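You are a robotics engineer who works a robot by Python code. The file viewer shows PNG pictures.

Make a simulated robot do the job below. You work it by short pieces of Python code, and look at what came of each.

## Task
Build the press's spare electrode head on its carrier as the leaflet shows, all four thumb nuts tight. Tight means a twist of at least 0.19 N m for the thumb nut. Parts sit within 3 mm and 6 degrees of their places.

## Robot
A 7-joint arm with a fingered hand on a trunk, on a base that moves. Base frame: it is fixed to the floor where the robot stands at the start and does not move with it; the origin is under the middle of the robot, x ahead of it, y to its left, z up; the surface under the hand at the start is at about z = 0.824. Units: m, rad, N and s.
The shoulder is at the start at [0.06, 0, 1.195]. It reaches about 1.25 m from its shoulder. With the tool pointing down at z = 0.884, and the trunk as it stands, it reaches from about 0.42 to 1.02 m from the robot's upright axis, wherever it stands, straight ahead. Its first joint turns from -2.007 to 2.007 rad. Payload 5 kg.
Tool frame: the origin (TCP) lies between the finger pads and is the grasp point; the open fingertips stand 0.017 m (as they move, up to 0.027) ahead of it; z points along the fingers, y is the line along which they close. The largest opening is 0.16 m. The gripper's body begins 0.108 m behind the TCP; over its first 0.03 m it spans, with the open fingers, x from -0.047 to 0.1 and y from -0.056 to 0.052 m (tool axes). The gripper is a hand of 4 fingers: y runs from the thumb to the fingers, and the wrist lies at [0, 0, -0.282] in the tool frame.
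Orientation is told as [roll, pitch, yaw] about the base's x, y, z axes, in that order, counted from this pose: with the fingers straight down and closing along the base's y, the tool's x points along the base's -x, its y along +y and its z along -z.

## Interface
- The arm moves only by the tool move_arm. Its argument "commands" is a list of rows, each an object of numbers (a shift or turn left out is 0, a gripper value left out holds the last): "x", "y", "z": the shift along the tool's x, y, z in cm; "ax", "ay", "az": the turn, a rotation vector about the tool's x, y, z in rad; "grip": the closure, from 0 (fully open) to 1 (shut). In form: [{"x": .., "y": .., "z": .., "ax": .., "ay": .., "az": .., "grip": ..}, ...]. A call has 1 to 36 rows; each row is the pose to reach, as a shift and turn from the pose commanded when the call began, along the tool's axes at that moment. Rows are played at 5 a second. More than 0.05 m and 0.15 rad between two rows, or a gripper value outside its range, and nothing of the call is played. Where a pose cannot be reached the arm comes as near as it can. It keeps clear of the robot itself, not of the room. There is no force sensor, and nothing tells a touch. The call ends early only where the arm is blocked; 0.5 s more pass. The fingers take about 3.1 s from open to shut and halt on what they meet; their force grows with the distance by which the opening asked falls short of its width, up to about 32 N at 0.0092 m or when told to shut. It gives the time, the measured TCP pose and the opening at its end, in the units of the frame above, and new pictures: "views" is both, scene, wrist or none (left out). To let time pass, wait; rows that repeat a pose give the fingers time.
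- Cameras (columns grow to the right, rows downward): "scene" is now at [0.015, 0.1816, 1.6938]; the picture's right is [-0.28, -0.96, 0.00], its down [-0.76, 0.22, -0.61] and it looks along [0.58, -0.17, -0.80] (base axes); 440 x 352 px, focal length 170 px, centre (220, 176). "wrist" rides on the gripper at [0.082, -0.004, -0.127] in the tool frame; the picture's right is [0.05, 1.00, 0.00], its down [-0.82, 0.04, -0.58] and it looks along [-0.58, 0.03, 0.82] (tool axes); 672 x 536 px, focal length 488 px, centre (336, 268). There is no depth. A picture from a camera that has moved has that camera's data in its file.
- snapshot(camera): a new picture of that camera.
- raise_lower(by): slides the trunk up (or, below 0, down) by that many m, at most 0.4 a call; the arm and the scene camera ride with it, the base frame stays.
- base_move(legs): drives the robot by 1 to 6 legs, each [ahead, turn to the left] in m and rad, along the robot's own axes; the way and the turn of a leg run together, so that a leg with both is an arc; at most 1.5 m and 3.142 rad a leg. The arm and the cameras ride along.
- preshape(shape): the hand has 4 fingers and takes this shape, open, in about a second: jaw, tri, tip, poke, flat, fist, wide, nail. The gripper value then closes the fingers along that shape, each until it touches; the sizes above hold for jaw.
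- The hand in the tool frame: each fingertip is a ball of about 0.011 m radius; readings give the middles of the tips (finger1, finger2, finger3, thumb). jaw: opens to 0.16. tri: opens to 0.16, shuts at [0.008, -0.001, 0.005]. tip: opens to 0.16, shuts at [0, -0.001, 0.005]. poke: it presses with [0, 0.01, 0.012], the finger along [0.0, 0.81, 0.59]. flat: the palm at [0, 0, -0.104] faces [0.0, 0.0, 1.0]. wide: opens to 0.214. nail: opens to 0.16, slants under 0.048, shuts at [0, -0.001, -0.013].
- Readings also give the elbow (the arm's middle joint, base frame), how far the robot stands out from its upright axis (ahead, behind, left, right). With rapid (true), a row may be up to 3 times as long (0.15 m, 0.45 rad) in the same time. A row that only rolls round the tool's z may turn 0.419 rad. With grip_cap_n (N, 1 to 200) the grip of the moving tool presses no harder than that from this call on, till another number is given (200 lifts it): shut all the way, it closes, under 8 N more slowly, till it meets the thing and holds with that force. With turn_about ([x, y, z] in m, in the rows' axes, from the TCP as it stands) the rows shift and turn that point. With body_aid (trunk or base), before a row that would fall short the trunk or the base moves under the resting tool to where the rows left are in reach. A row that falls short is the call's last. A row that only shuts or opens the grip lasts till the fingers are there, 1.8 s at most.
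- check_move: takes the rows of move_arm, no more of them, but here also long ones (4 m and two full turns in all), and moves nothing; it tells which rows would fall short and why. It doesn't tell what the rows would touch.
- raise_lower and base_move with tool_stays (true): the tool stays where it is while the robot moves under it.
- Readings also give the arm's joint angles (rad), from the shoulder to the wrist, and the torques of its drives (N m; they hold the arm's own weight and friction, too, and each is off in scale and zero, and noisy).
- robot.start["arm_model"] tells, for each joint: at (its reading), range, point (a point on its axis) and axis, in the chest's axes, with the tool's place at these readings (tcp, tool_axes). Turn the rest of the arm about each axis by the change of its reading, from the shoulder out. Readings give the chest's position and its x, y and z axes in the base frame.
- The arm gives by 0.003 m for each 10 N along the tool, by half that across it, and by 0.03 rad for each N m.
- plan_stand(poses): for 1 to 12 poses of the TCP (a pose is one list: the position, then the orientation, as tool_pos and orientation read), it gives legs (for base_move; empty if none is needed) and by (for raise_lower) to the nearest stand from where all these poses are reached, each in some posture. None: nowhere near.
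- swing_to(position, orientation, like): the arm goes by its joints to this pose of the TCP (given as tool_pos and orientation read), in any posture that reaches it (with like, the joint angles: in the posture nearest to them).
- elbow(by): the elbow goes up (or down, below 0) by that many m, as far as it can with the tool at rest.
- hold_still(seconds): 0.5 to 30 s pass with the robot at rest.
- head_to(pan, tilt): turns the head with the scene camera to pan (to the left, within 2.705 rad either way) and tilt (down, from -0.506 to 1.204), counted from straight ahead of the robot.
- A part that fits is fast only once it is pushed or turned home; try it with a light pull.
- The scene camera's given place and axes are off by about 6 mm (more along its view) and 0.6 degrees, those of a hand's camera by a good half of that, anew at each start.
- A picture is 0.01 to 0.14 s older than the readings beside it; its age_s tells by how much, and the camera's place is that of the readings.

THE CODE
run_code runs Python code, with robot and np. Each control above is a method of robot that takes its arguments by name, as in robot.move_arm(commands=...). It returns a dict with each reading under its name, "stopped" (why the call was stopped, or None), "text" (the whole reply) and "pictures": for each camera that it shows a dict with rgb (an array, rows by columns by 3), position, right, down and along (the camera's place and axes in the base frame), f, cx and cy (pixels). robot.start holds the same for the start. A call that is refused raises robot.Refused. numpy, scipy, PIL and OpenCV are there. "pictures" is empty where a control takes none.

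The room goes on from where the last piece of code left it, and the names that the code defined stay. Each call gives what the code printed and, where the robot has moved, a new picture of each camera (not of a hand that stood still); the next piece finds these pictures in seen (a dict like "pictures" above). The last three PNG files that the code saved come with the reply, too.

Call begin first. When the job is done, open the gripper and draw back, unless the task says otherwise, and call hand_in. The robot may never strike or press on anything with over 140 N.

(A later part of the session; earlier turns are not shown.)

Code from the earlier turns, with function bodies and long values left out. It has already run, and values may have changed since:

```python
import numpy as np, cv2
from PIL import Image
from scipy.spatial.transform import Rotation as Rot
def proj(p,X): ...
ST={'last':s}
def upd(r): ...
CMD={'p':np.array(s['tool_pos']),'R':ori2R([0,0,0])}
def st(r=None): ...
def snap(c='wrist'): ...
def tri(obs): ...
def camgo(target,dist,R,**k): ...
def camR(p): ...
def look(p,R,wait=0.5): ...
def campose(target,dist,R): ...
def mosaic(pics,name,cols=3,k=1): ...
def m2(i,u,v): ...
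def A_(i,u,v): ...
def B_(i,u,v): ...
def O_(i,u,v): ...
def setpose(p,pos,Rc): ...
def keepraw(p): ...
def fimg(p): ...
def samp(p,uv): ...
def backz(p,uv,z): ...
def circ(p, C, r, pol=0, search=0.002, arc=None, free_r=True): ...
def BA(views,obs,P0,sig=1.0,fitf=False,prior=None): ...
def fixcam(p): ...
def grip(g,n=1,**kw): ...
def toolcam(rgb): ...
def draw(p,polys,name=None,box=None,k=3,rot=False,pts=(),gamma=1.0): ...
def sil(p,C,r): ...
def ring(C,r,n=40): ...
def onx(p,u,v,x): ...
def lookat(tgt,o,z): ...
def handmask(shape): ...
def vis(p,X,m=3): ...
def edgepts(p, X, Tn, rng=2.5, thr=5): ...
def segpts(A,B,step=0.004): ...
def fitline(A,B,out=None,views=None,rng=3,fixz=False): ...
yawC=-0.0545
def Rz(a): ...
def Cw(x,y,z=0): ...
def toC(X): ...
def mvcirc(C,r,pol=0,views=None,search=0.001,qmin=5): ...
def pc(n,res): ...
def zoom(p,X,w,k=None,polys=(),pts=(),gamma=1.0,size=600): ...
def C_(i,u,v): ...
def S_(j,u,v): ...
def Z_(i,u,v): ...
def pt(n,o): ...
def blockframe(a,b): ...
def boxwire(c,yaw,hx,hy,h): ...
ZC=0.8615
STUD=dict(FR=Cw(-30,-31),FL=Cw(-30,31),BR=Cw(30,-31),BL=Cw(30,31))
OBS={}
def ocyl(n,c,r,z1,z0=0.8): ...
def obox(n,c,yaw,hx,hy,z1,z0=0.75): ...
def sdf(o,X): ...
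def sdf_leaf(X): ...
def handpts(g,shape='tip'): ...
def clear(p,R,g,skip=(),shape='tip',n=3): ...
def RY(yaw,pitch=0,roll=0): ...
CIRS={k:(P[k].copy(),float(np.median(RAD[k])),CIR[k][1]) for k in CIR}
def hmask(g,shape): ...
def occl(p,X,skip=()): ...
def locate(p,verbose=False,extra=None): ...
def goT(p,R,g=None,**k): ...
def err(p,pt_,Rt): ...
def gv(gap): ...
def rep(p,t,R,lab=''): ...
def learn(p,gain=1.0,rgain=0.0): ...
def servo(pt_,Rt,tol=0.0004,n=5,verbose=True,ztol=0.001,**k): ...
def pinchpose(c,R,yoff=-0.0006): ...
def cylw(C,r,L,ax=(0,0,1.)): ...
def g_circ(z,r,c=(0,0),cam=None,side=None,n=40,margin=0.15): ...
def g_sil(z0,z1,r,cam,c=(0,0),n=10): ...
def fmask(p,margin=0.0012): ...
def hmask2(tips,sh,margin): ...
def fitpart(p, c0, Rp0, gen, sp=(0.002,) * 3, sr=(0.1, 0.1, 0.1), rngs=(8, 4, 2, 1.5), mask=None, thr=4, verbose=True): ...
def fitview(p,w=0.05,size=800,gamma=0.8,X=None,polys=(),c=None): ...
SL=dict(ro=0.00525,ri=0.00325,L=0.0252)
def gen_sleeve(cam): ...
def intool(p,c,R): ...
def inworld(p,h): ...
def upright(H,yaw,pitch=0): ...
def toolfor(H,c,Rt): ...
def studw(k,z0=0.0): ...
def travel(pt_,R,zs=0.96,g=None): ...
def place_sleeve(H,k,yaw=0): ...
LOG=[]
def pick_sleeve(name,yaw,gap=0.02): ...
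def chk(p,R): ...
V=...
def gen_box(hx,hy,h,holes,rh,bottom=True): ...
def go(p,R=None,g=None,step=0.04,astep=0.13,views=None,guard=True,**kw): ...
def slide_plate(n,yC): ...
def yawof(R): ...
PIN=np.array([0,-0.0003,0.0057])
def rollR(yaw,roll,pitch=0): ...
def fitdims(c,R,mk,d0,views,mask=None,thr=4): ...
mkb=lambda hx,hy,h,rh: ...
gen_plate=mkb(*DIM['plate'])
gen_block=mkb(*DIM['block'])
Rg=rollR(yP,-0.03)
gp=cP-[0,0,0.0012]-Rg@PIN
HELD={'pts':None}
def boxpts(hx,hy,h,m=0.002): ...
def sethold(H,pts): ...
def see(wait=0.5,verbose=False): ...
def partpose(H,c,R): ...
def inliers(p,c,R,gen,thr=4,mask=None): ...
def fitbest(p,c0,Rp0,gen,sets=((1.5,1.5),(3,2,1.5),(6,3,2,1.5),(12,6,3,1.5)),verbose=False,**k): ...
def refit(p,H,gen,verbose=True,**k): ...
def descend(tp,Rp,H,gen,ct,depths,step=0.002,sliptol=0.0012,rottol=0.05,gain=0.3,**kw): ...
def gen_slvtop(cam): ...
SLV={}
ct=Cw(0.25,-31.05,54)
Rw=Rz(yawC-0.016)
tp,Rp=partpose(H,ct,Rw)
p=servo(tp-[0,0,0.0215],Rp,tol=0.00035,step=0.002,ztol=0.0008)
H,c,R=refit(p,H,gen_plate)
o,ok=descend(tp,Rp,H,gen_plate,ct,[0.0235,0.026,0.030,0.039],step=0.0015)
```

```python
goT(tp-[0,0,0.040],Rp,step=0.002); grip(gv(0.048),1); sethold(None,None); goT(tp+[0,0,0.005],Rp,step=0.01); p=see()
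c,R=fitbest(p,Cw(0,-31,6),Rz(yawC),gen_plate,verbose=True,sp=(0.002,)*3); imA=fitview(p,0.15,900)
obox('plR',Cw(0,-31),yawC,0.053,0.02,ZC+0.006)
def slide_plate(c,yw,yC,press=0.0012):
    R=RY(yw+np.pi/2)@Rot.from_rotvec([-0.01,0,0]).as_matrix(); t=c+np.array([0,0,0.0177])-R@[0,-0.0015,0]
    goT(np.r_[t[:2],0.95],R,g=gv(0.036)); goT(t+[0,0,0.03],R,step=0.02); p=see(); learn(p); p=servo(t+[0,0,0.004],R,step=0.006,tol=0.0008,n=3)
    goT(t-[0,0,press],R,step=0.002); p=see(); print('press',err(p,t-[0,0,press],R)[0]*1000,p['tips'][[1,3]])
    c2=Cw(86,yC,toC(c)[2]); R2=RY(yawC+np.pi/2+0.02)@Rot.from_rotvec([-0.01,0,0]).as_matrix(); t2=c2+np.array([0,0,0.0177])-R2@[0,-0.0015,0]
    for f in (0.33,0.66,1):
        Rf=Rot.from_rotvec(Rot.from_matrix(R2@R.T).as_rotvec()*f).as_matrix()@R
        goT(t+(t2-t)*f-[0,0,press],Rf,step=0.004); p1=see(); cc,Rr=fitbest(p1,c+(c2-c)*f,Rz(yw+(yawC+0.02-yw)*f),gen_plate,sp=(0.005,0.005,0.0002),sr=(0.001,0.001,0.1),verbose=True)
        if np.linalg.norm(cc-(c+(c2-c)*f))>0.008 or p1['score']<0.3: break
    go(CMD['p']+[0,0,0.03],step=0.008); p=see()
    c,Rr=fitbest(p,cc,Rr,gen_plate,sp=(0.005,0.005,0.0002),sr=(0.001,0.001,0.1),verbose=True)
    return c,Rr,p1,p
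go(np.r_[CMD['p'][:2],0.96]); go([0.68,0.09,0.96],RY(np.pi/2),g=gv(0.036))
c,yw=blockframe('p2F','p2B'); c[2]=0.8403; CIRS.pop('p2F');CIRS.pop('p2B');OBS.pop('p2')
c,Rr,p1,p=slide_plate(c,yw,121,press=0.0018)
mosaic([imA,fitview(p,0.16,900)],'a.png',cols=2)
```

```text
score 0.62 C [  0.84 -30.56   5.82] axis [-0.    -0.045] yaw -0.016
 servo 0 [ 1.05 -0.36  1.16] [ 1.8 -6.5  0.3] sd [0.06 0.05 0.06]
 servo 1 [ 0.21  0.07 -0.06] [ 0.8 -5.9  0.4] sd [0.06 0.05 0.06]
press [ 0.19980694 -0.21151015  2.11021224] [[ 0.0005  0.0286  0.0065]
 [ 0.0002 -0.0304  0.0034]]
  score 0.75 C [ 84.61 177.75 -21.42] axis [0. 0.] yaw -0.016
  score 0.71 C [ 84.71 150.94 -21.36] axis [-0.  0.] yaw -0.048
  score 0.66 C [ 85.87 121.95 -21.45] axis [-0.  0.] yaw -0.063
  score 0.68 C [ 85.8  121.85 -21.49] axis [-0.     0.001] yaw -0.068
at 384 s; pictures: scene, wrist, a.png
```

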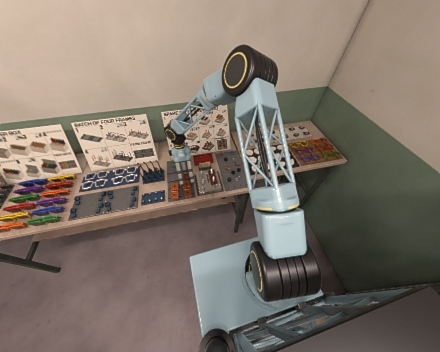

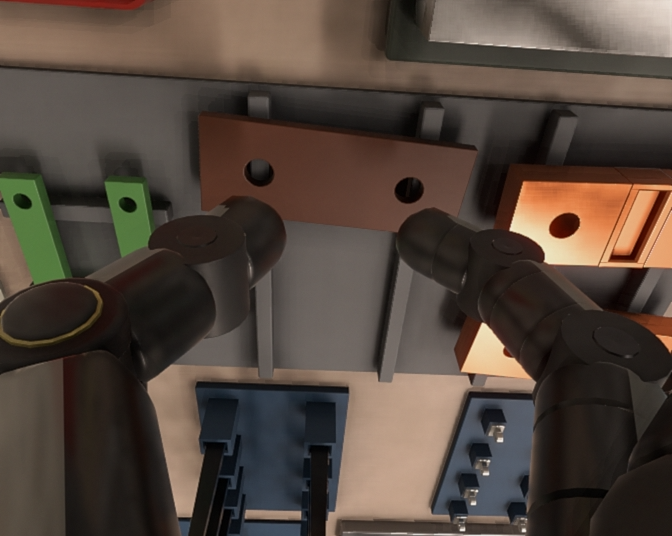

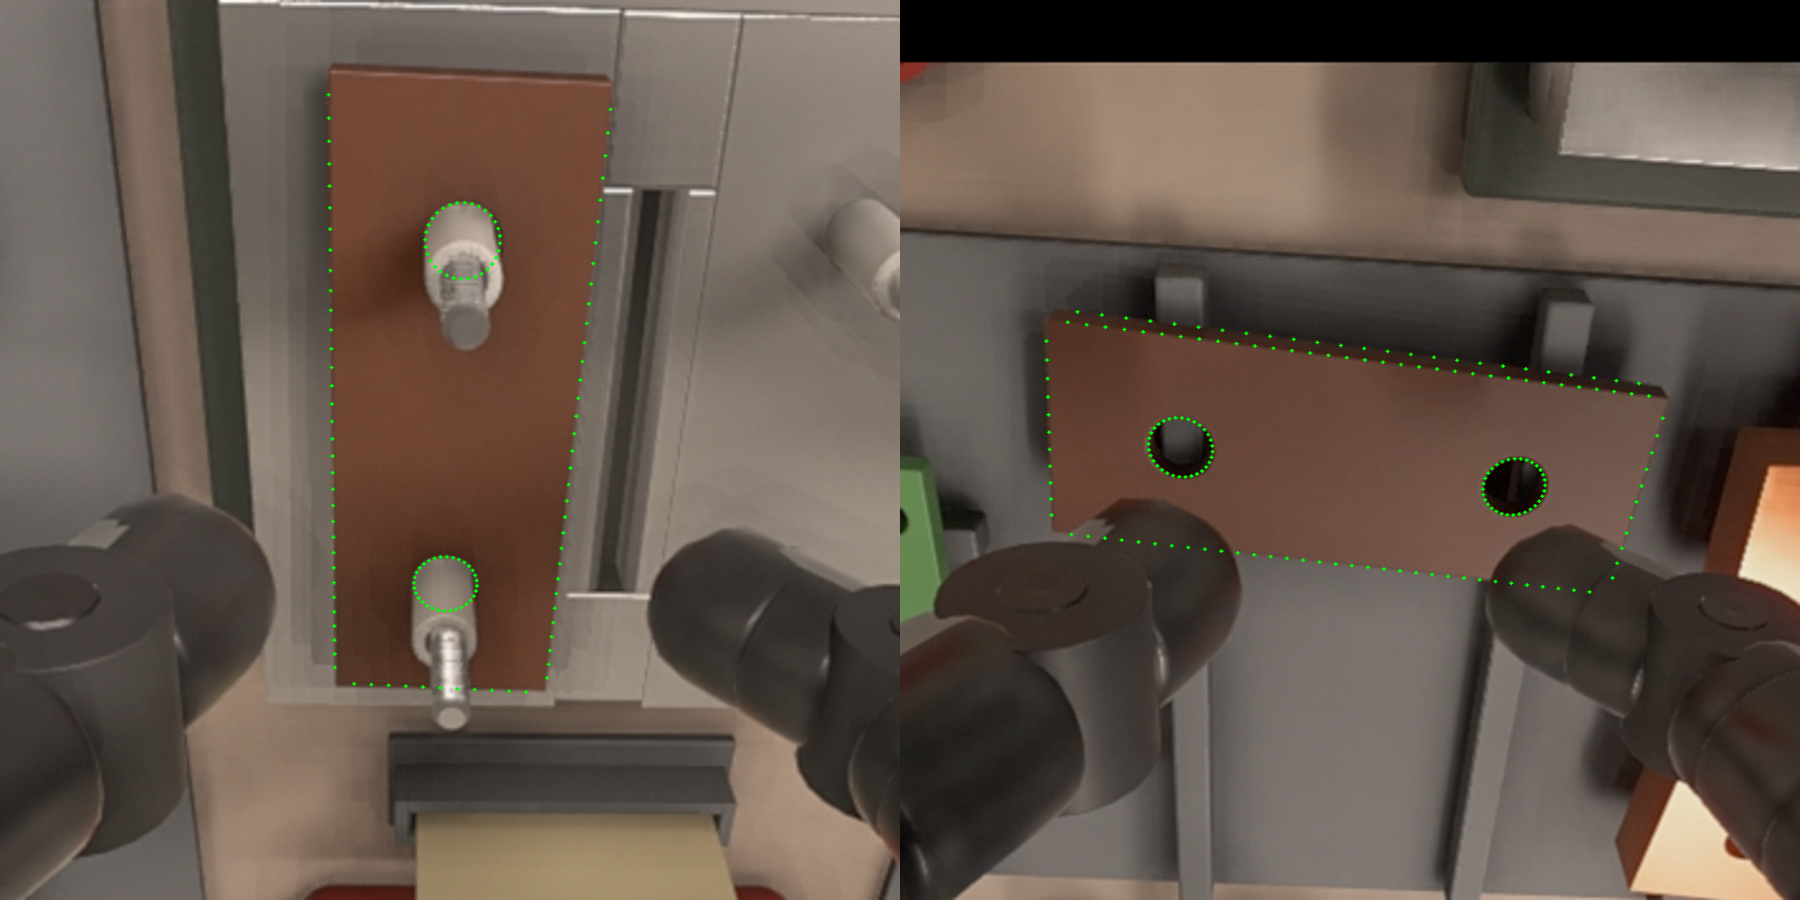

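```python
def pick_box(c,yw,gen,pts,dz,gap,cap,roll=-0.04,xoff=0,skip=(),lift=0.012):
    Rg=rollR(yw,roll); gp=c+Rz(yw)@[xoff,0,-dz]-Rg@(PIN+[0,0.001,0]); print(clear(gp,Rg,gap,skip=skip,n=4))
    travel(gp,Rg,zs=0.95,g=gv(gap)); goT(gp+[0,0,0.04],Rg,step=0.02); p=see(); learn(p)
    c1,R1=fitbest(p,c,Rz(yw),gen,sp=(0.002,0.002,0.0003),sr=(0.002,0.002,0.1),verbose=True); c=np.r_[c1[:2],c[2]]; yw=yawof(R1)
    Rg=rollR(yw,roll); gp=c+Rz(yw)@[xoff,0,-dz]-Rg@(PIN+[0,0.001,0])
    goT(gp+[0,0,0.015],Rg,step=0.008); p=see(); learn(p,0.7); p0=servo(gp,Rg,step=0.004,tol=0.0007,n=3)
    grip(1.0,2,grip_cap_n=cap); p1=see(); print(p1['gap'],p1['tips'][[1,3]])
    c,R=fitbest(p1,c,Rz(yw),gen,sp=(0.003,)*3,verbose=True); H=intool(p1,c,R); sethold(H,pts)
    goT(gp+[0,0,lift],Rg,step=0.004); p=see(); H,c,R=refit(p,H,gen); print(H[0]*1000,p['gap'])
    return H,gp,Rg,[fitview(q,0.15,600) for q in (p1,p)]
def hover(H,ct,Rw,gen,pts,tol=0.0006,**kw):
    tp,Rp=partpose(H,ct,Rw)
    goT(tp+[0,0,0.025],Rp,step=0.025); goT(tp+[0,0,0.005],Rp,step=0.007); p=see(); learn(p,1,1)
    H,c,R=refit(p,H,gen,**kw); sethold(H,pts); tp,Rp=partpose(H,ct,Rw); p=servo(tp,Rp,tol=tol,step=0.004,n=4); H,c,R=refit(p,H,gen,**kw)
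    return H,p
PP=boxpts(.053,.02,.006)
H,gp,Rg,ims=pick_box(np.r_[c[:2],0.8403],yawof(Rr),gen_plate,PP,0.0012,0.052,12)
assert 0.034<ST['last']['finger_gap']<0.041 and ST['pic']['score']>0.4
goT(gp+[0,-0.012,0.04],Rg,step=0.015); goT(gp+[0,-0.02,0.105],Rg,step=0.025)
ct=Cw(0.1,31.35,54); Rw=Rz(yawC-0.002); H,p=hover(H,ct,Rw,gen_plate,PP); tp,Rp=partpose(H,ct,Rw)
print(clear(tp-[0,0,0.034],Rp,0.045))
o,ok=descend(tp,Rp,H,gen_plate,ct,[0.009,0.018])
if ok:
    p=servo(tp-[0,0,0.0215],Rp,tol=0.0004,step=0.002,ztol=0.0008); H,c,R=refit(p,H,gen_plate)
    o,ok=descend(tp,Rp,H,gen_plate,ct,[0.0235,0.026,0.030,0.034],step=0.0015)
mosaic(ims+[fitview(o[-1],0.15,600)],'a.png',cols=3)
```

```text
[(0.7, 'table', 'thumb'), (5.4, 'cbase', 'thumb'), (5.7, 'carrier', 'thumb'), (12.1, 'railC', 'thumb')]
  score 0.78 C [ 85.8  121.64 -21.29] axis [ 0.001 -0.   ] yaw -0.066
 servo 0 [ 0.54 -1.07 -0.21] [ 1.5  0.1 -4.1] sd [0.13 0.06 0.19]
 servo 1 [-0.18 -0.34 -0.34] [ 1.9 -0.3 -4. ] sd [0.11 0.06 0.12]
0.0352 [[ 0.0005  0.029   0.0063]
 [ 0.0001 -0.0293  0.0038]]
  score 0.68 C [ 86.06 121.84 -21.1 ] axis [-0.001 -0.005] yaw -0.066
  score 0.7 C [ 86.39 122.26  -8.72] axis [-0.004 -0.012] yaw -0.067
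[-0.4450117   1.31723455  4.10436107] 0.0352
  score 0.69 C [-0.21 31.64 59.38] axis [0.002 0.011] yaw -0.005
 servo 0 [-0.88  0.21 -0.49] [ 4.6 -1.9 -3.1] sd [0.13 0.09 0.09]
 servo 1 [ 0.33 -0.    0.33] [ 4.3 -1.8 -2.6] sd [0.11 0.08 0.09]
  score 0.61 C [ 0.39 31.36 54.42] axis [-0.001 -0.003] yaw -0.005
[(0.1, 'plR', 'thumb'), (5.1, 'carrier', 'thumb'), (12.5, 'studFR', 'thumb')]
 d 9.0 tool err [ 1.01 -0.58  0.22] slip [ 0.   -0.02 -0.05] 0.001 part C [ 1.14 30.81 45.27] axis [ 0.    -0.004] yaw -0.005 gap 0.0352 sc 0.69
 d 18.0 tool err [ 1.26 -0.66 -0.23] slip [ 0.24 -0.03 -0.03] 0.004 part C [ 1.16 30.75 35.81] axis [-0.004 -0.002] yaw -0.007 gap 0.0352 sc 0.61
 servo 0 [0.52 0.74 0.39] [ 3.2 -0.3 -3.5] sd [0.12 0.07 0.07]
 servo 1 [ 0.57 -0.21 -0.24] [ 3.2 -0.7 -2.8] sd [0.12 0.07 0.07]
 servo 2 [-0.36  0.16  0.57] [ 3.7 -0.4 -2.4] sd [0.11 0.07 0.07]
  score 0.61 C [-0.53 31.5  33.18] axis [-0.004  0.006] yaw -0.005
 d 23.5 tool err [-0.12  0.32 -0.06] slip [-0.04 -0.    0.14] 0.008 part C [-0.25 31.68 30.41] axis [-0.003 -0.002] yaw -0.006 gap 0.0352 sc 0.62
 d 26.0 tool err [-0.19 -0.48 -0.27] slip [ 0.01 -0.   -0.  ] 0.001 part C [-0.34 30.86 27.84] axis [-0.003  0.007] yaw -0.005 gap 0.0352 sc 0.68
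 d 30.0 tool err [-0.75  0.07  0.53] slip [-0.12  0.04  0.09] 0.002 part C [-0.79 31.43 24.56] axis [-0.003  0.008] yaw -0.006 gap 0.0352 sc 0.55
 d 34.0 tool err [-0.55  0.22  0.42] slip [-0.17  0.07  0.31] 0.001 part C [-0.55 31.63 20.22] axis [-0.005  0.006] yaw -0.006 gap 0.0352 sc 0.66
at 417 s; pictures: scene, wrist, a.png
```

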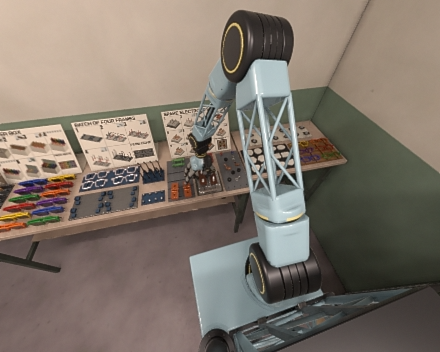

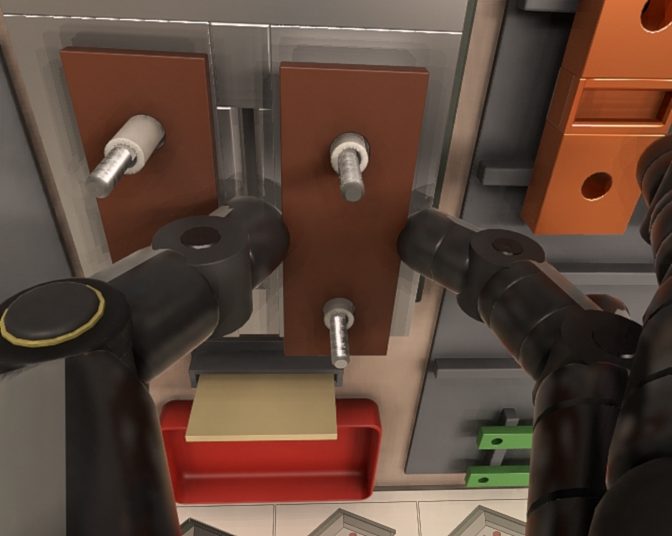

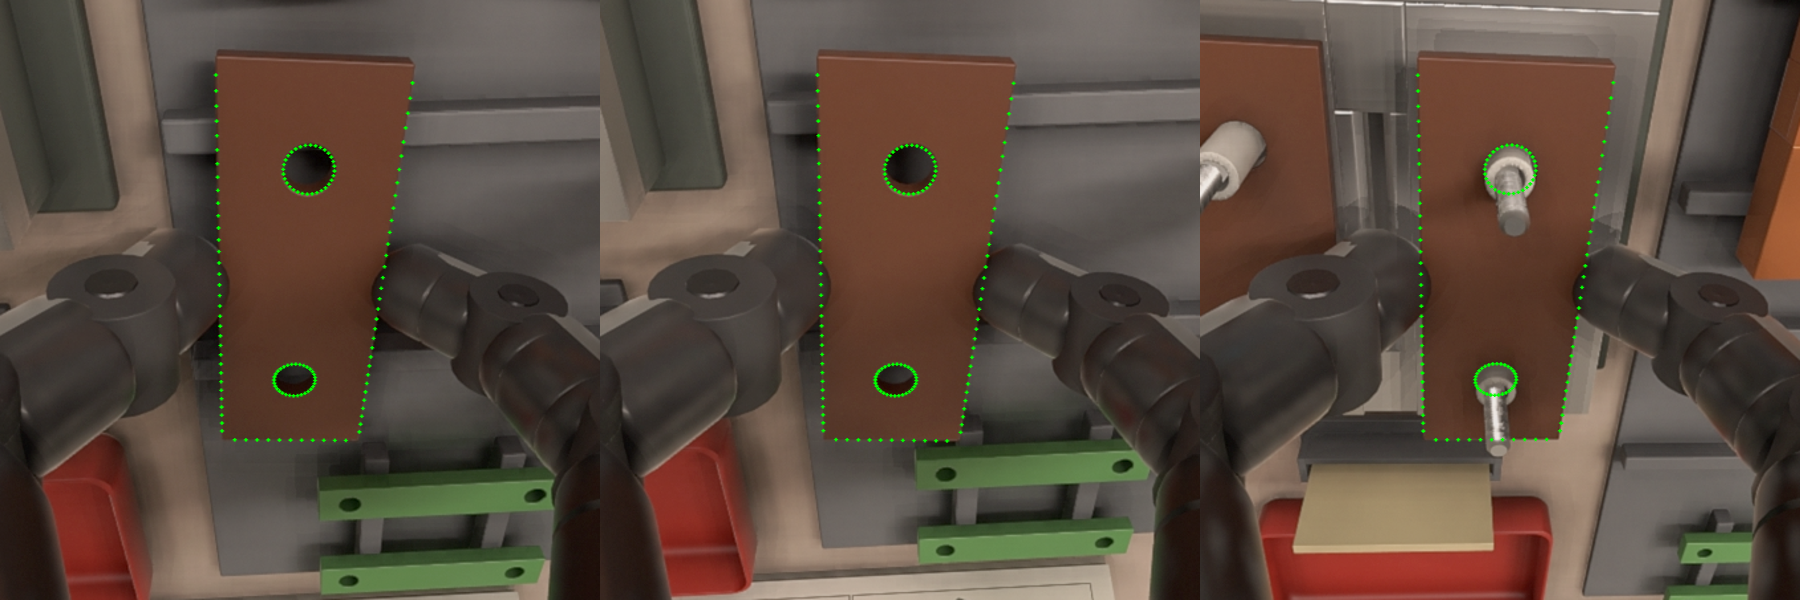

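```python
grip(gv(0.044),1); sethold(None,None); goT(tp+[0,0,0.005],Rp,step=0.01); p=see()
c,R=fitbest(p,Cw(0,31,6),Rz(yawC),gen_plate,verbose=True,sp=(0.002,)*3); imA=fitview(p,0.15,600)
obox('plL',Cw(0,31),yawC,0.053,0.02,ZC+0.006)
def pick_box(c,yw,gen,pts,dz,gap,cap,roll=-0.04,xoff=0,skip=(),lift=0.012,tyaw=0,zs=0.95,w=0.15):
    Rg=rollR(yw+tyaw,roll); gp=c+Rz(yw)@[xoff,0,-dz]-Rg@(PIN+[0,0.001,0]); print(clear(gp,Rg,gap,skip=skip,n=4))
    travel(gp,Rg,zs=zs,g=gv(gap)); goT(gp+[0,0,0.04],Rg,step=0.02); p=see(); learn(p)
    c1,R1=fitbest(p,c,Rz(yw),gen,sp=(0.002,0.002,0.0003),sr=(0.002,0.002,0.1),verbose=True); c=np.r_[c1[:2],c[2]]; yw=yawof(R1)
    Rg=rollR(yw+tyaw,roll); gp=c+Rz(yw)@[xoff,0,-dz]-Rg@(PIN+[0,0.001,0])
    goT(gp+[0,0,0.02],Rg,step=0.008); p=see(); learn(p,0.7); p0=servo(gp,Rg,step=0.004,tol=0.0007,n=3)
    grip(1.0,2,grip_cap_n=cap); p1=see(); print(p1['gap'],p1['tips'][[1,3]])
    c,R=fitbest(p1,c,Rz(yw),gen,sp=(0.003,)*3,verbose=True); H=intool(p1,c,R); sethold(H,pts)
    goT(gp+[0,0,lift],Rg,step=0.003); p=see(); H,c,R=refit(p,H,gen); print(H[0]*1000,p['gap'],p['tips'][[1,3]])
    return H,gp,Rg,[fitview(q,w,600) for q in (p1,p)]
BP=boxpts(.052,.019,.016)
c,yw=blockframe('b1F','b1B'); CIRS.pop('b1F');CIRS.pop('b1B');OBS.pop('b1')
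go(np.r_[CMD['p'][:2],0.96]); go([0.61,0.13,0.96],RY(np.pi/2),g=gv(0.116))
H,gp,Rg,ims=pick_box(c,yw,gen_block,BP,0.006,0.116,25,roll=-0.015,tyaw=np.pi/2)
p=see(2.0); H2,c,R=refit(p,H,gen_block); print(H2[0]*1000)
mosaic([imA]+ims,'a.png',cols=3)
```

```text
score 0.72 C [-0.28 30.93  5.79] axis [ 0.    -0.003] yaw -0.019
[(6.4, 'table', 'thumb'), (6.9, 'railC', 'thumb'), (20.9, 'railA', 'finger'), (24.8, 'railB', 'thumb')]
  score 0.61 C [-36.37 130.06 -11.8 ] axis [-0.001  0.003] yaw 0.024
 servo 0 [-0.79 -0.92  0.07] [ 2.7 -4.9  0.9] sd [0.06 0.05 0.11]
 servo 1 [-0.5  -0.45 -0.1 ] [ 2.6 -4.9  0.7] sd [0.06 0.06 0.11]
0.0959 [[ 0.0001  0.0589  0.0061]
 [-0.0002 -0.0617  0.0042]]
  score 0.56 C [-36.39 129.92 -11.48] axis [-0.002  0.011] yaw 0.022
  score 0.56 C [-35.62 131.06   0.65] axis [-0.011  0.008] yaw 0.023
[-0.21593374  0.17042709 -1.00294327] 0.1076 [[ 0.0001  0.0589  0.0061]
 [-0.0002 -0.0617  0.0042]]
  score 0.57 C [-36.33 130.74   1.26] axis [-0.024  0.018] yaw 0.014
[ 0.10364473  0.85746942 -1.67224415]
at 438 s; pictures: scene, wrist, a.png
```

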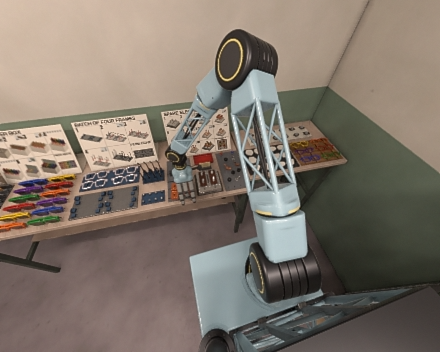

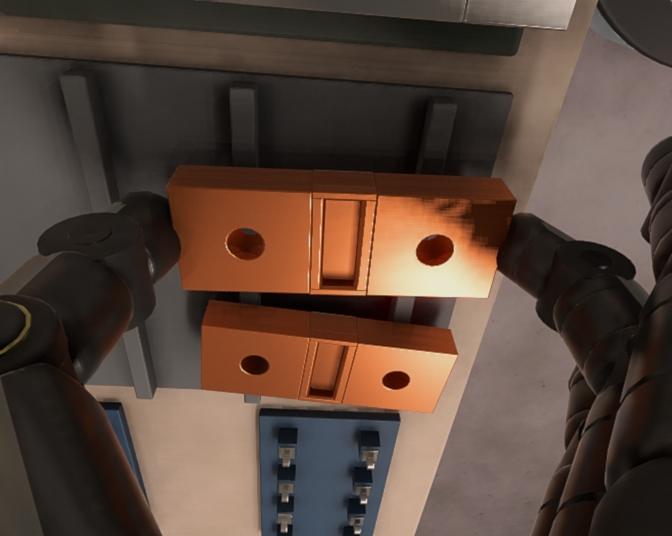

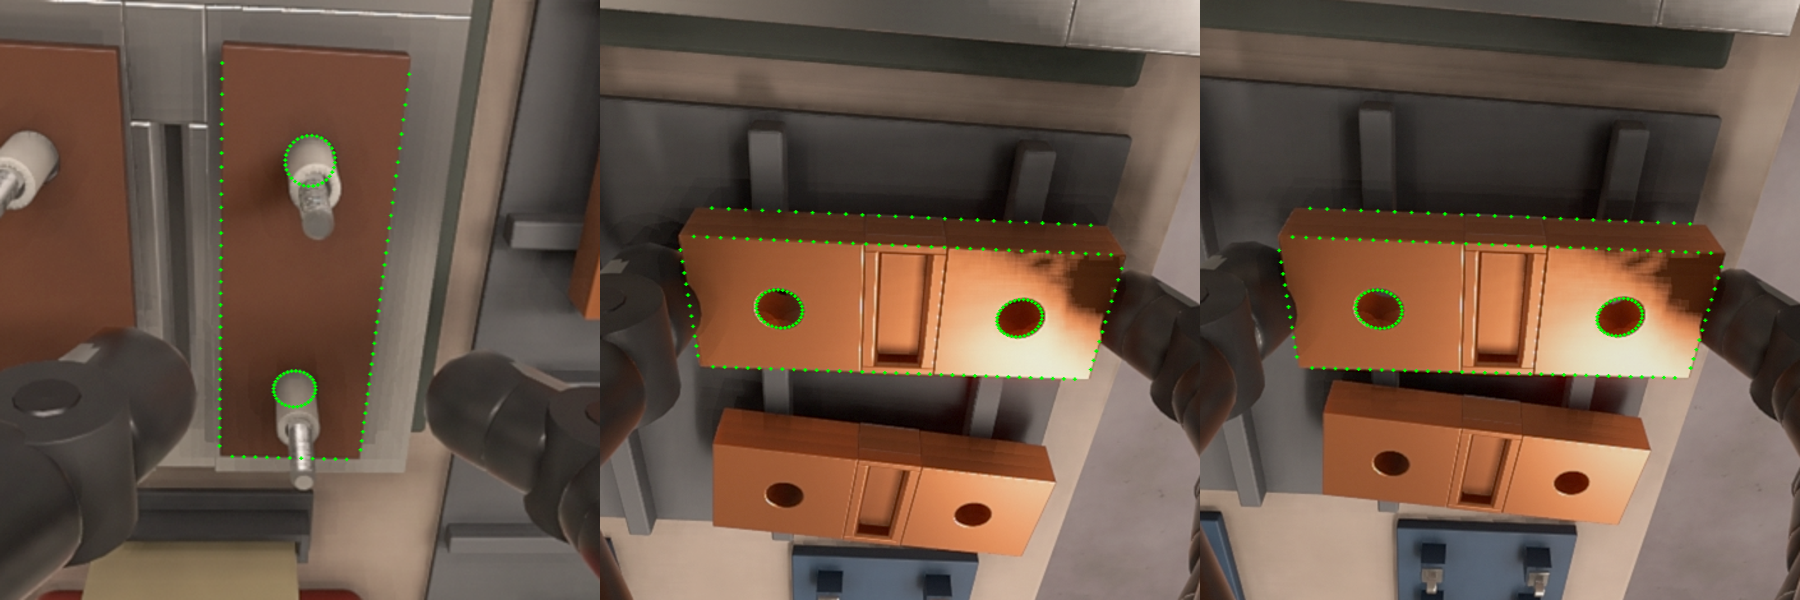

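```python
H=H2
for i in range(4):
    p=see(1.5); H,c,R=refit(p,H,gen_block); print(H[0]*1000,p['gap'],p['tips'].round(4).tolist(),p['rd']['joint torques'])
```

```text
score 0.59 C [-36.32 130.74   1.25] axis [-0.024  0.018] yaw 0.015
[ 0.10538284  0.85559513 -1.68271786] 0.1076 [[0.0298, 0.0993, 0.0048], [0.0001, 0.0589, 0.0061], [-0.0297, 0.0988, 0.0033], [-0.0002, -0.0617, 0.0042]] [-0.88, -41.89, 8.31, -7.15, -0.39, 0.09, -0.25]
  score 0.58 C [-36.33 130.72   1.25] axis [-0.024  0.018] yaw 0.014
[ 0.10883361  0.86090321 -1.67960878] 0.1076 [[0.0298, 0.0993, 0.0048], [0.0001, 0.0589, 0.0061], [-0.0297, 0.0988, 0.0033], [-0.0002, -0.0617, 0.0042]] [-0.83, -41.97, 8.3, -6.99, -0.31, 0.16, -0.23]
  score 0.58 C [-36.33 130.74   1.25] axis [-0.024  0.018] yaw 0.014
[ 0.10219818  0.86019794 -1.67751851] 0.1076 [[0.0298, 0.0993, 0.0048], [0.0001, 0.0589, 0.0061], [-0.0297, 0.0988, 0.0033], [-0.0002, -0.0617, 0.0042]] [-0.63, -42.37, 8.32, -6.66, -0.36, 0.07, -0.25]
  score 0.59 C [-36.33 130.77   1.23] axis [-0.024  0.018] yaw 0.015
[ 0.09443505  0.85819899 -1.66060596] 0.1076 [[0.0298, 0.0993, 0.0048], [0.0001, 0.0589, 0.0061], [-0.0297, 0.0988, 0.0033], [-0.0002, -0.0617, 0.0042]] [-0.93, -42.0, 8.35, -6.87, -0.35, 0.07, -0.25]
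at 444 s; pictures: scene, wrist
```

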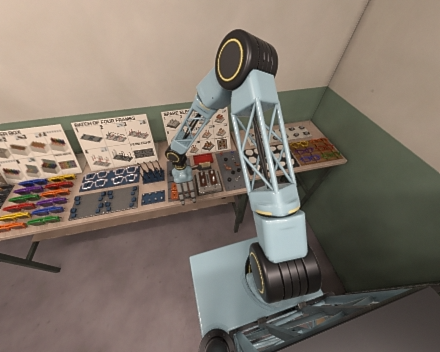

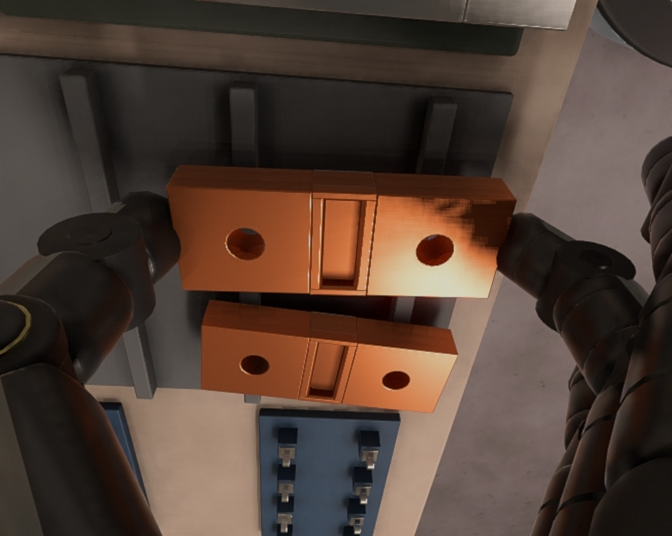

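```python
sethold(H,BP)
goT(gp+[0,0,0.05],Rg,step=0.01); goT(gp+[0,0,0.10],Rg,step=0.015)
ct=Cw(0.5,-30.8,64); Rw=Rz(yawC-0.012)
tp,Rp=partpose(H,ct,Rw); goT(tp+[0,0,0.025],Rp,step=0.015)
H,p=hover(H,ct,Rw,gen_block,BP); tp,Rp=partpose(H,ct,Rw); print(H[0]*1000,p['used'])
o,ok=descend(tp,Rp,H,gen_block,ct,[0.009,0.018])
mosaic([fitview(q,0.15,900,polys=[(ring(STUD[k]+[0,0,0.046],0.002),(255,0,0)) for k in STUD]) for q in (p,o[-1])],'a.png',cols=2)
```

```text
score 0.52 C [  0.24 -31.14  67.87] axis [0.008 0.001] yaw -0.011
 servo 0 [ 1.29 -0.09  0.13] [ 5.2 -2.9  1.6] sd [0.09 0.19 0.12]
 servo 1 [0.24 0.41 0.43] [ 4.4 -2.9  1.7] sd [0.09 0.19 0.12]
  score 0.54 C [  0.71 -30.3   64.32] axis [-0.005 -0.006] yaw -0.011
[ 0.02385486  0.79009522 -1.49473481] [('cF', 14, -0.06), ('cB1', 8, 0.02), ('cL', 31, 0.04), ('mLF', 23, 0.1), ('mLL', 25, 0.06)]
 d 9.0 tool err [-0.01  0.69  0.38] slip [ 0.11  0.04 -0.12] 0.004 part C [  0.4  -30.24  55.49] axis [-0.006 -0.003] yaw -0.013 gap 0.1076 sc 0.56
 d 18.0 tool err [-0.31  1.35  0.24] slip [ 0.15  0.07 -0.13] 0.003 part C [ 4.000e-02 -2.964e+01  4.636e+01] axis [-0.01  -0.006] yaw -0.013 gap 0.1076 sc 0.58
at 457 s; pictures: scene, wrist, a.png
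```

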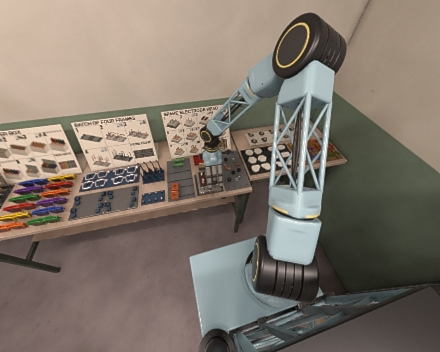

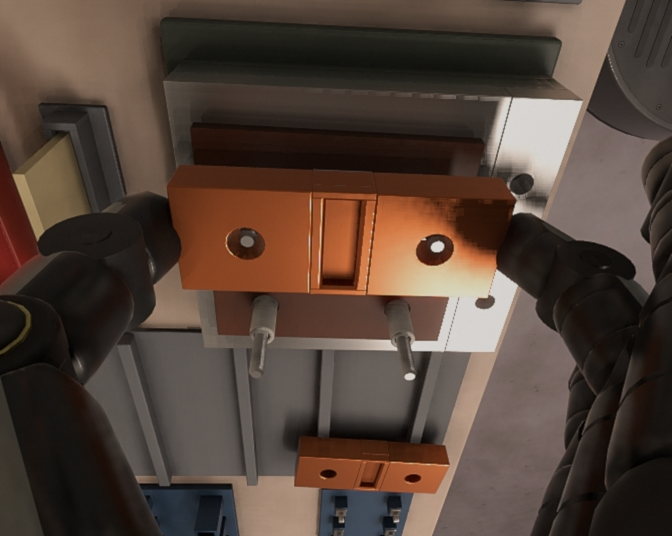

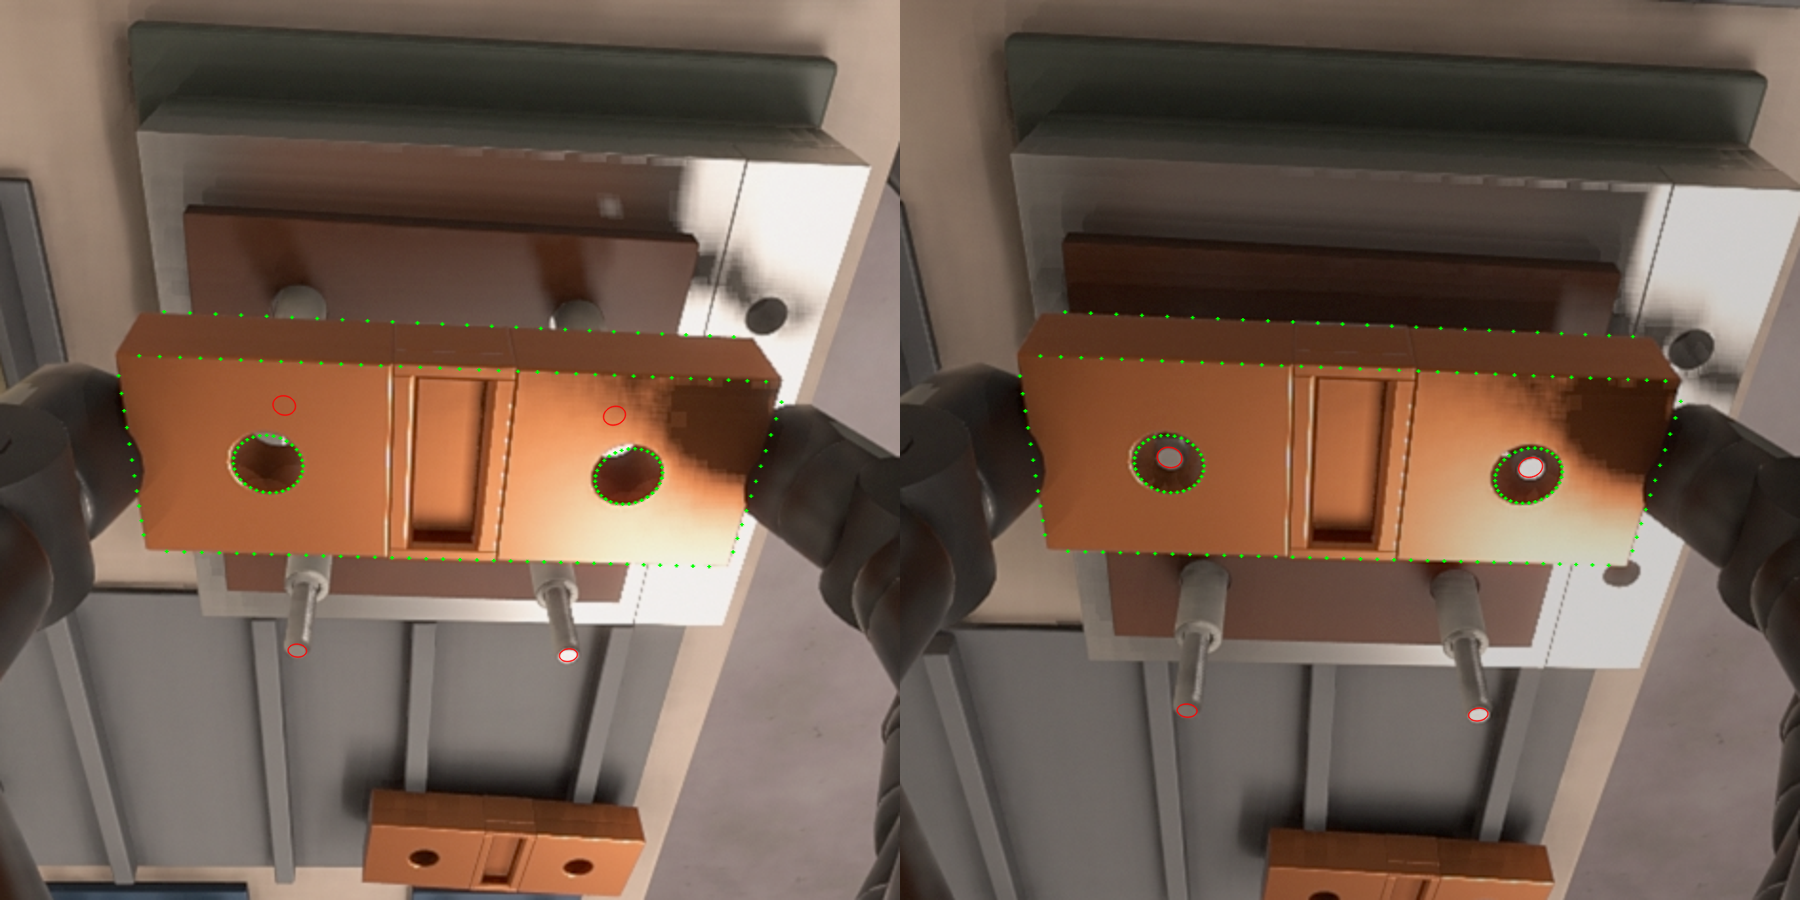

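```python
p=servo(tp-[0,0,0.0212],Rp,tol=0.0004,step=0.002,ztol=0.0008); H,c,R=refit(p,H,gen_block)
o,ok=descend(tp,Rp,H,gen_block,ct,[0.0235,0.026,0.031,0.037,0.0415],step=0.0015,rottol=0.03)
Image.fromarray(fitview(o[-1],0.15,900)).save('a.png')
```

```text
servo 0 [0.21 0.67 0.13] [ 6.  -4.8 -0. ] sd [0.07 0.09 0.09]
 servo 1 [-0.94  0.07  0.43] [ 5.9 -5.6  0. ] sd [0.07 0.09 0.09]
 servo 2 [ 0.35 -0.13  0.51] [ 6.2 -4.7 -0.1] sd [0.07 0.09 0.09]
  score 0.57 C [  0.77 -31.05  43.37] axis [-0.009 -0.007] yaw -0.012
 d 23.5 tool err [ 0.46 -0.93  0.85] slip [-0.38 -0.69  0.43] 0.023 part C [  1.6  -31.46  40.97] axis [ 0.008 -0.019] yaw 0.003 gap 0.1078 sc 0.55
 d 26.0 tool err [ 0.14 -0.61  2.67] slip [-0.44 -0.54 -0.17] 0.026 part C [  1.12 -31.11  40.9 ] axis [0.003 0.01 ] yaw 0.004 gap 0.108 sc 0.56
 HALT
at 462 s; pictures: scene, wrist, a.png
```

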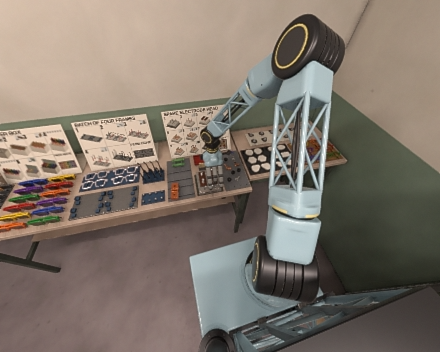

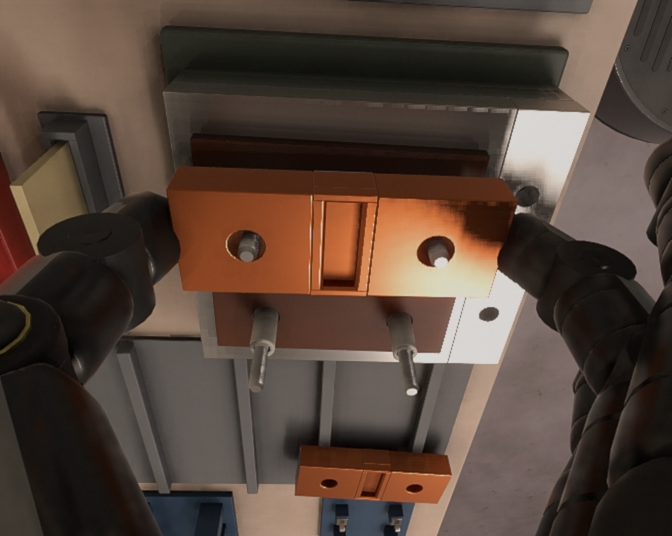

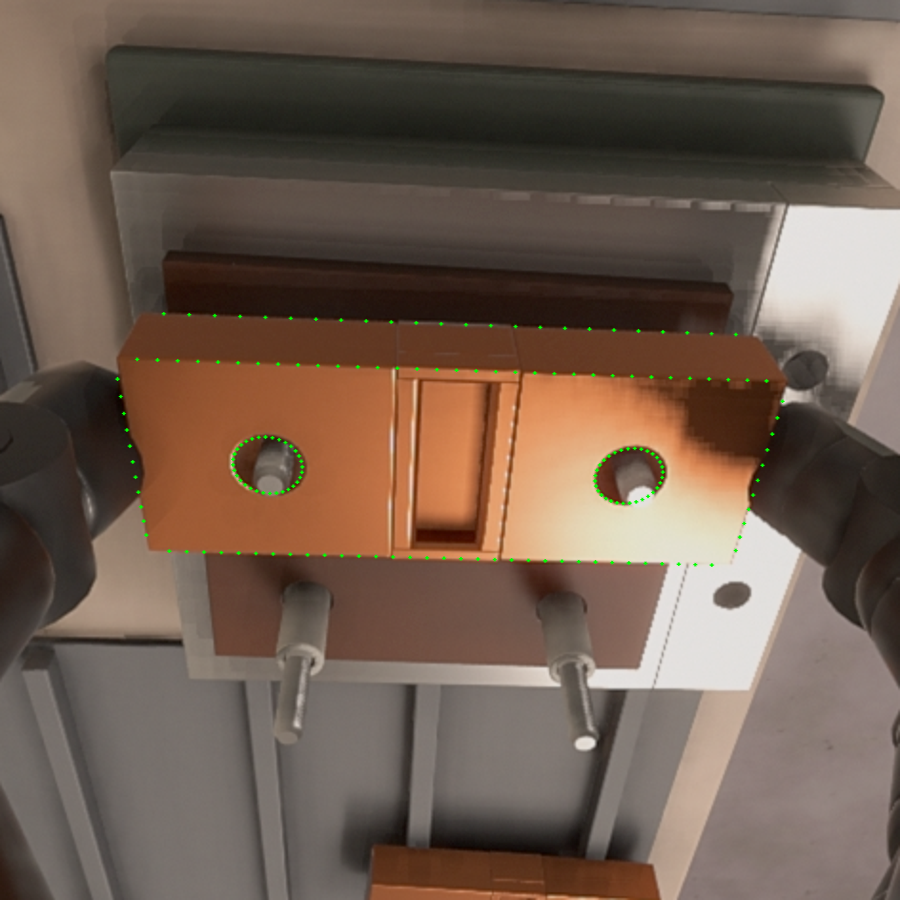

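```python
goT(tp-[0,0,0.015],Rp,step=0.003); goT(tp+[0,0,0.035],Rp,step=0.008); p=see(0.5,True); H,c,R=refit(p,H,gen_block); sethold(H,BP); print(H[0]*1000)
for k in STUD:
    c_,_=fitpart(p,STUD[k]+[0,0,SL['L']],np.eye(3),lambda cam:dict(to=g_circ(0,SL['ro'],n=60),sil=g_sil(-0.018,-0.001,SL['ro'],cam)),sp=(0.001,0.001,1e-5),sr=(1e-5,)*3,rngs=(3,1.5),thr=3,mask=p['mask']) if k[1]=='R' else (STUD[k],0); print(k,toC(c_).round(2))
mosaic([zoom(p,STUD[k]+[0,0,0.02],0.035,polys=[ring(STUD[k]+[0,0,SL['L']],0.00525),(ring(STUD[k]+[0,0,0.046],0.002),(255,0,0))],size=800,gamma=0.7)[0] for k in ('BR','FR')],'a.png',cols=2)
```

```text
loc dx [0.33 0.02 0.92 0.66 0.56 0.29] sd [0.11 0.13 0.13] [('cF', 12, 0.02), ('cB1', 12, 0.07), ('mLF', 20, -0.06), ('mLL', 32, 0.15), ('hR', [0.07, 0.05])]
  score 0.55 C [  1.26 -30.13  98.88] axis [ 0.006 -0.018] yaw -0.001
[-0.38655211  0.22995901 -0.49565604]
  fit dx [ 0.08  0.98 -0.  ] drot [ 0. -0. -0.] sd [0.05 0.06 0.01] [0. 0. 0.] [('to', 45, 0.24, 0.37), ('sil', 18, -0.31, 0.36)]
FR [-29.98 -30.01  25.2 ]
FL [-30.  31.   0.]
  fit dx [ 0.24 -0.53 -0.  ] drot [-0. -0. -0.] sd [0.03 0.05 0.01] [0. 0. 0.] [('to', 46, 0.04, 0.14), ('sil', 20, -0.17, 0.25)]
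BR [ 30.27 -31.51  25.2 ]
BL [30. 31.  0.]
at 466 s; pictures: scene, wrist, a.png
```

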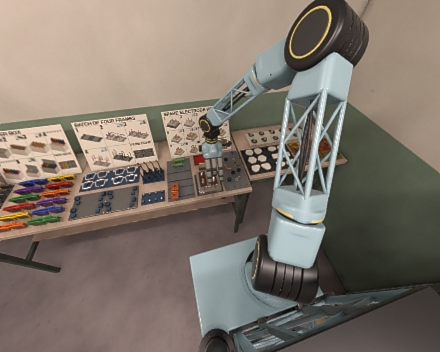

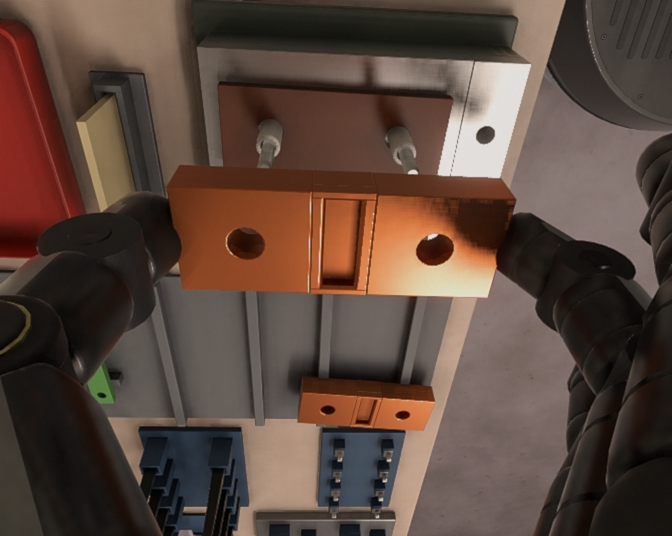

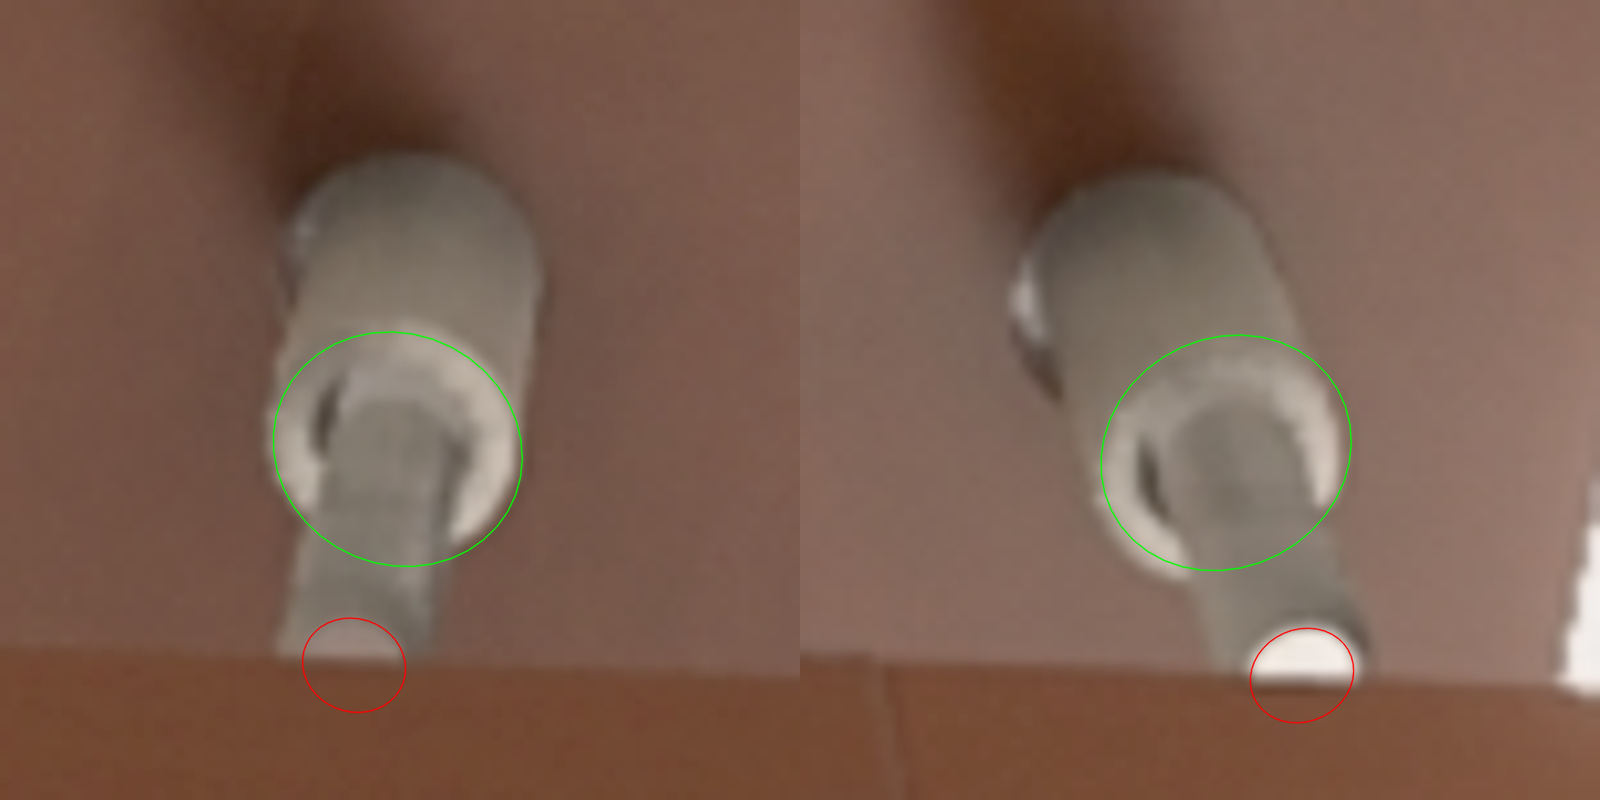

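```python
def insert(H,cb,Rw,gen,pts,hpart,tries=6,tol=0.0004,atol=0.008,probe=0.002,clr=0.0012,**kw):
    # cb: where the middle of the part's underside meets the obstacle; part origin is hpart above its underside
    tp,Rp=partpose(H,cb+[0,0,hpart+clr],Rw); up=False
    for i in range(tries):
        for j in range(5):
            goT(tp,Rp,step=0.003); p=see(); H,c,R=refit(p,H,gen,verbose=False,**kw); sethold(H,pts)
            eb=c-R[:,2]*hpart-cb-[0,0,clr]; a=Rot.from_matrix(R@Rw.T).as_rotvec()
            print('  aim',(eb*1000).round(2),a.round(3),round(p['score'],2))
            if np.abs(eb[:2]).max()<tol and abs(a[2])<atol and np.abs(a[:2]).max()<0.025 and -clr*0.8<eb[2]<0.001: break
            learn(p,0.6,0.4); t2,R2=partpose(H,cb+[0,0,hpart+clr],Rw)
            Rp=Rot.from_rotvec(0.6*Rot.from_matrix(R2@Rp.T).as_rotvec()).as_matrix()@Rp; tp=cb+[0,0,clr]-Rp@(H[0]-H[1][:,2]*hpart)
        d=clr+max(eb[2],-0.0005)+probe; go(CMD['p']-[0,0,d],step=0.001); p=see(); H2,c,R=refit(p,H,gen,verbose=False,**kw); eb=c-R[:,2]*hpart-cb
        print(' probe',i,(eb*1000).round(2),Rot.from_matrix(R@Rw.T).as_rotvec().round(3),'slip',((H2[0]-H[0])*1000).round(2))
        if eb[2]<-0.5*probe and np.abs(R[:2,2]).max()<0.03: return H2,p,True
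        H=H2; tp=cb+[0,0,clr]-Rp@(H[0]-H[1][:,2]*hpart); goT(tp+[0,0,0.002],Rp,step=0.002)
    return H,p,False
cb=Cw(0.2,-30.85,25.2); Rw=Rz(yawC-0.02); ct=cb+[0,0,0.0388]
tp,Rp=partpose(H,ct,Rw); goT(tp,Rp,step=0.008); p=see(); learn(p,0.7); H,c,R=refit(p,H,gen_block); tp,Rp=partpose(H,ct,Rw); goT(tp-[0,0,0.018],Rp,step=0.003); p=see(); learn(p,0.6); H,c,R=refit(p,H,gen_block)
H,p,ok=insert(H,cb,Rw,gen_block,BP,0.016,tries=4); print(ok)
```

```text
score 0.54 C [  0.86 -30.56  63.8 ] axis [ 0.001 -0.009] yaw -0.018
  score 0.58 C [  0.41 -31.19  45.15] axis [-0.005  0.004] yaw -0.018
  aim [-0.35 -0.07  0.94] [-0.003 -0.002  0.004] 0.57
 probe 0 [-0.5  -0.17 -1.13] [ 0.041 -0.013  0.002] slip [ 0.2   0.01 -0.11]
  aim [ 0.19 -0.89 -0.29] [-0.002 -0.005  0.003] 0.59
  aim [-0.   -0.5   0.29] [-0.001 -0.003  0.003] 0.56
  aim [-0.22  0.33 -0.21] [ 0.003 -0.001 -0.002] 0.57
 probe 1 [-0.6   0.42 -0.37] [-0.011  0.006 -0.002] slip [-0.1  -0.01 -0.27]
  aim [-0.78  0.6  -0.39] [ 0.003  0.001 -0.001] 0.57
  aim [-0.78  0.54 -0.38] [ 0.003  0.002 -0.   ] 0.57
  aim [ 0.35  0.31 -0.1 ] [ 0.003  0.002 -0.   ] 0.57
 probe 2 [-0.14 -0.34 -1.37] [0.001 0.003 0.   ] slip [ 0.02  0.   -0.06]
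True
at 483 s; pictures: scene, wrist
```

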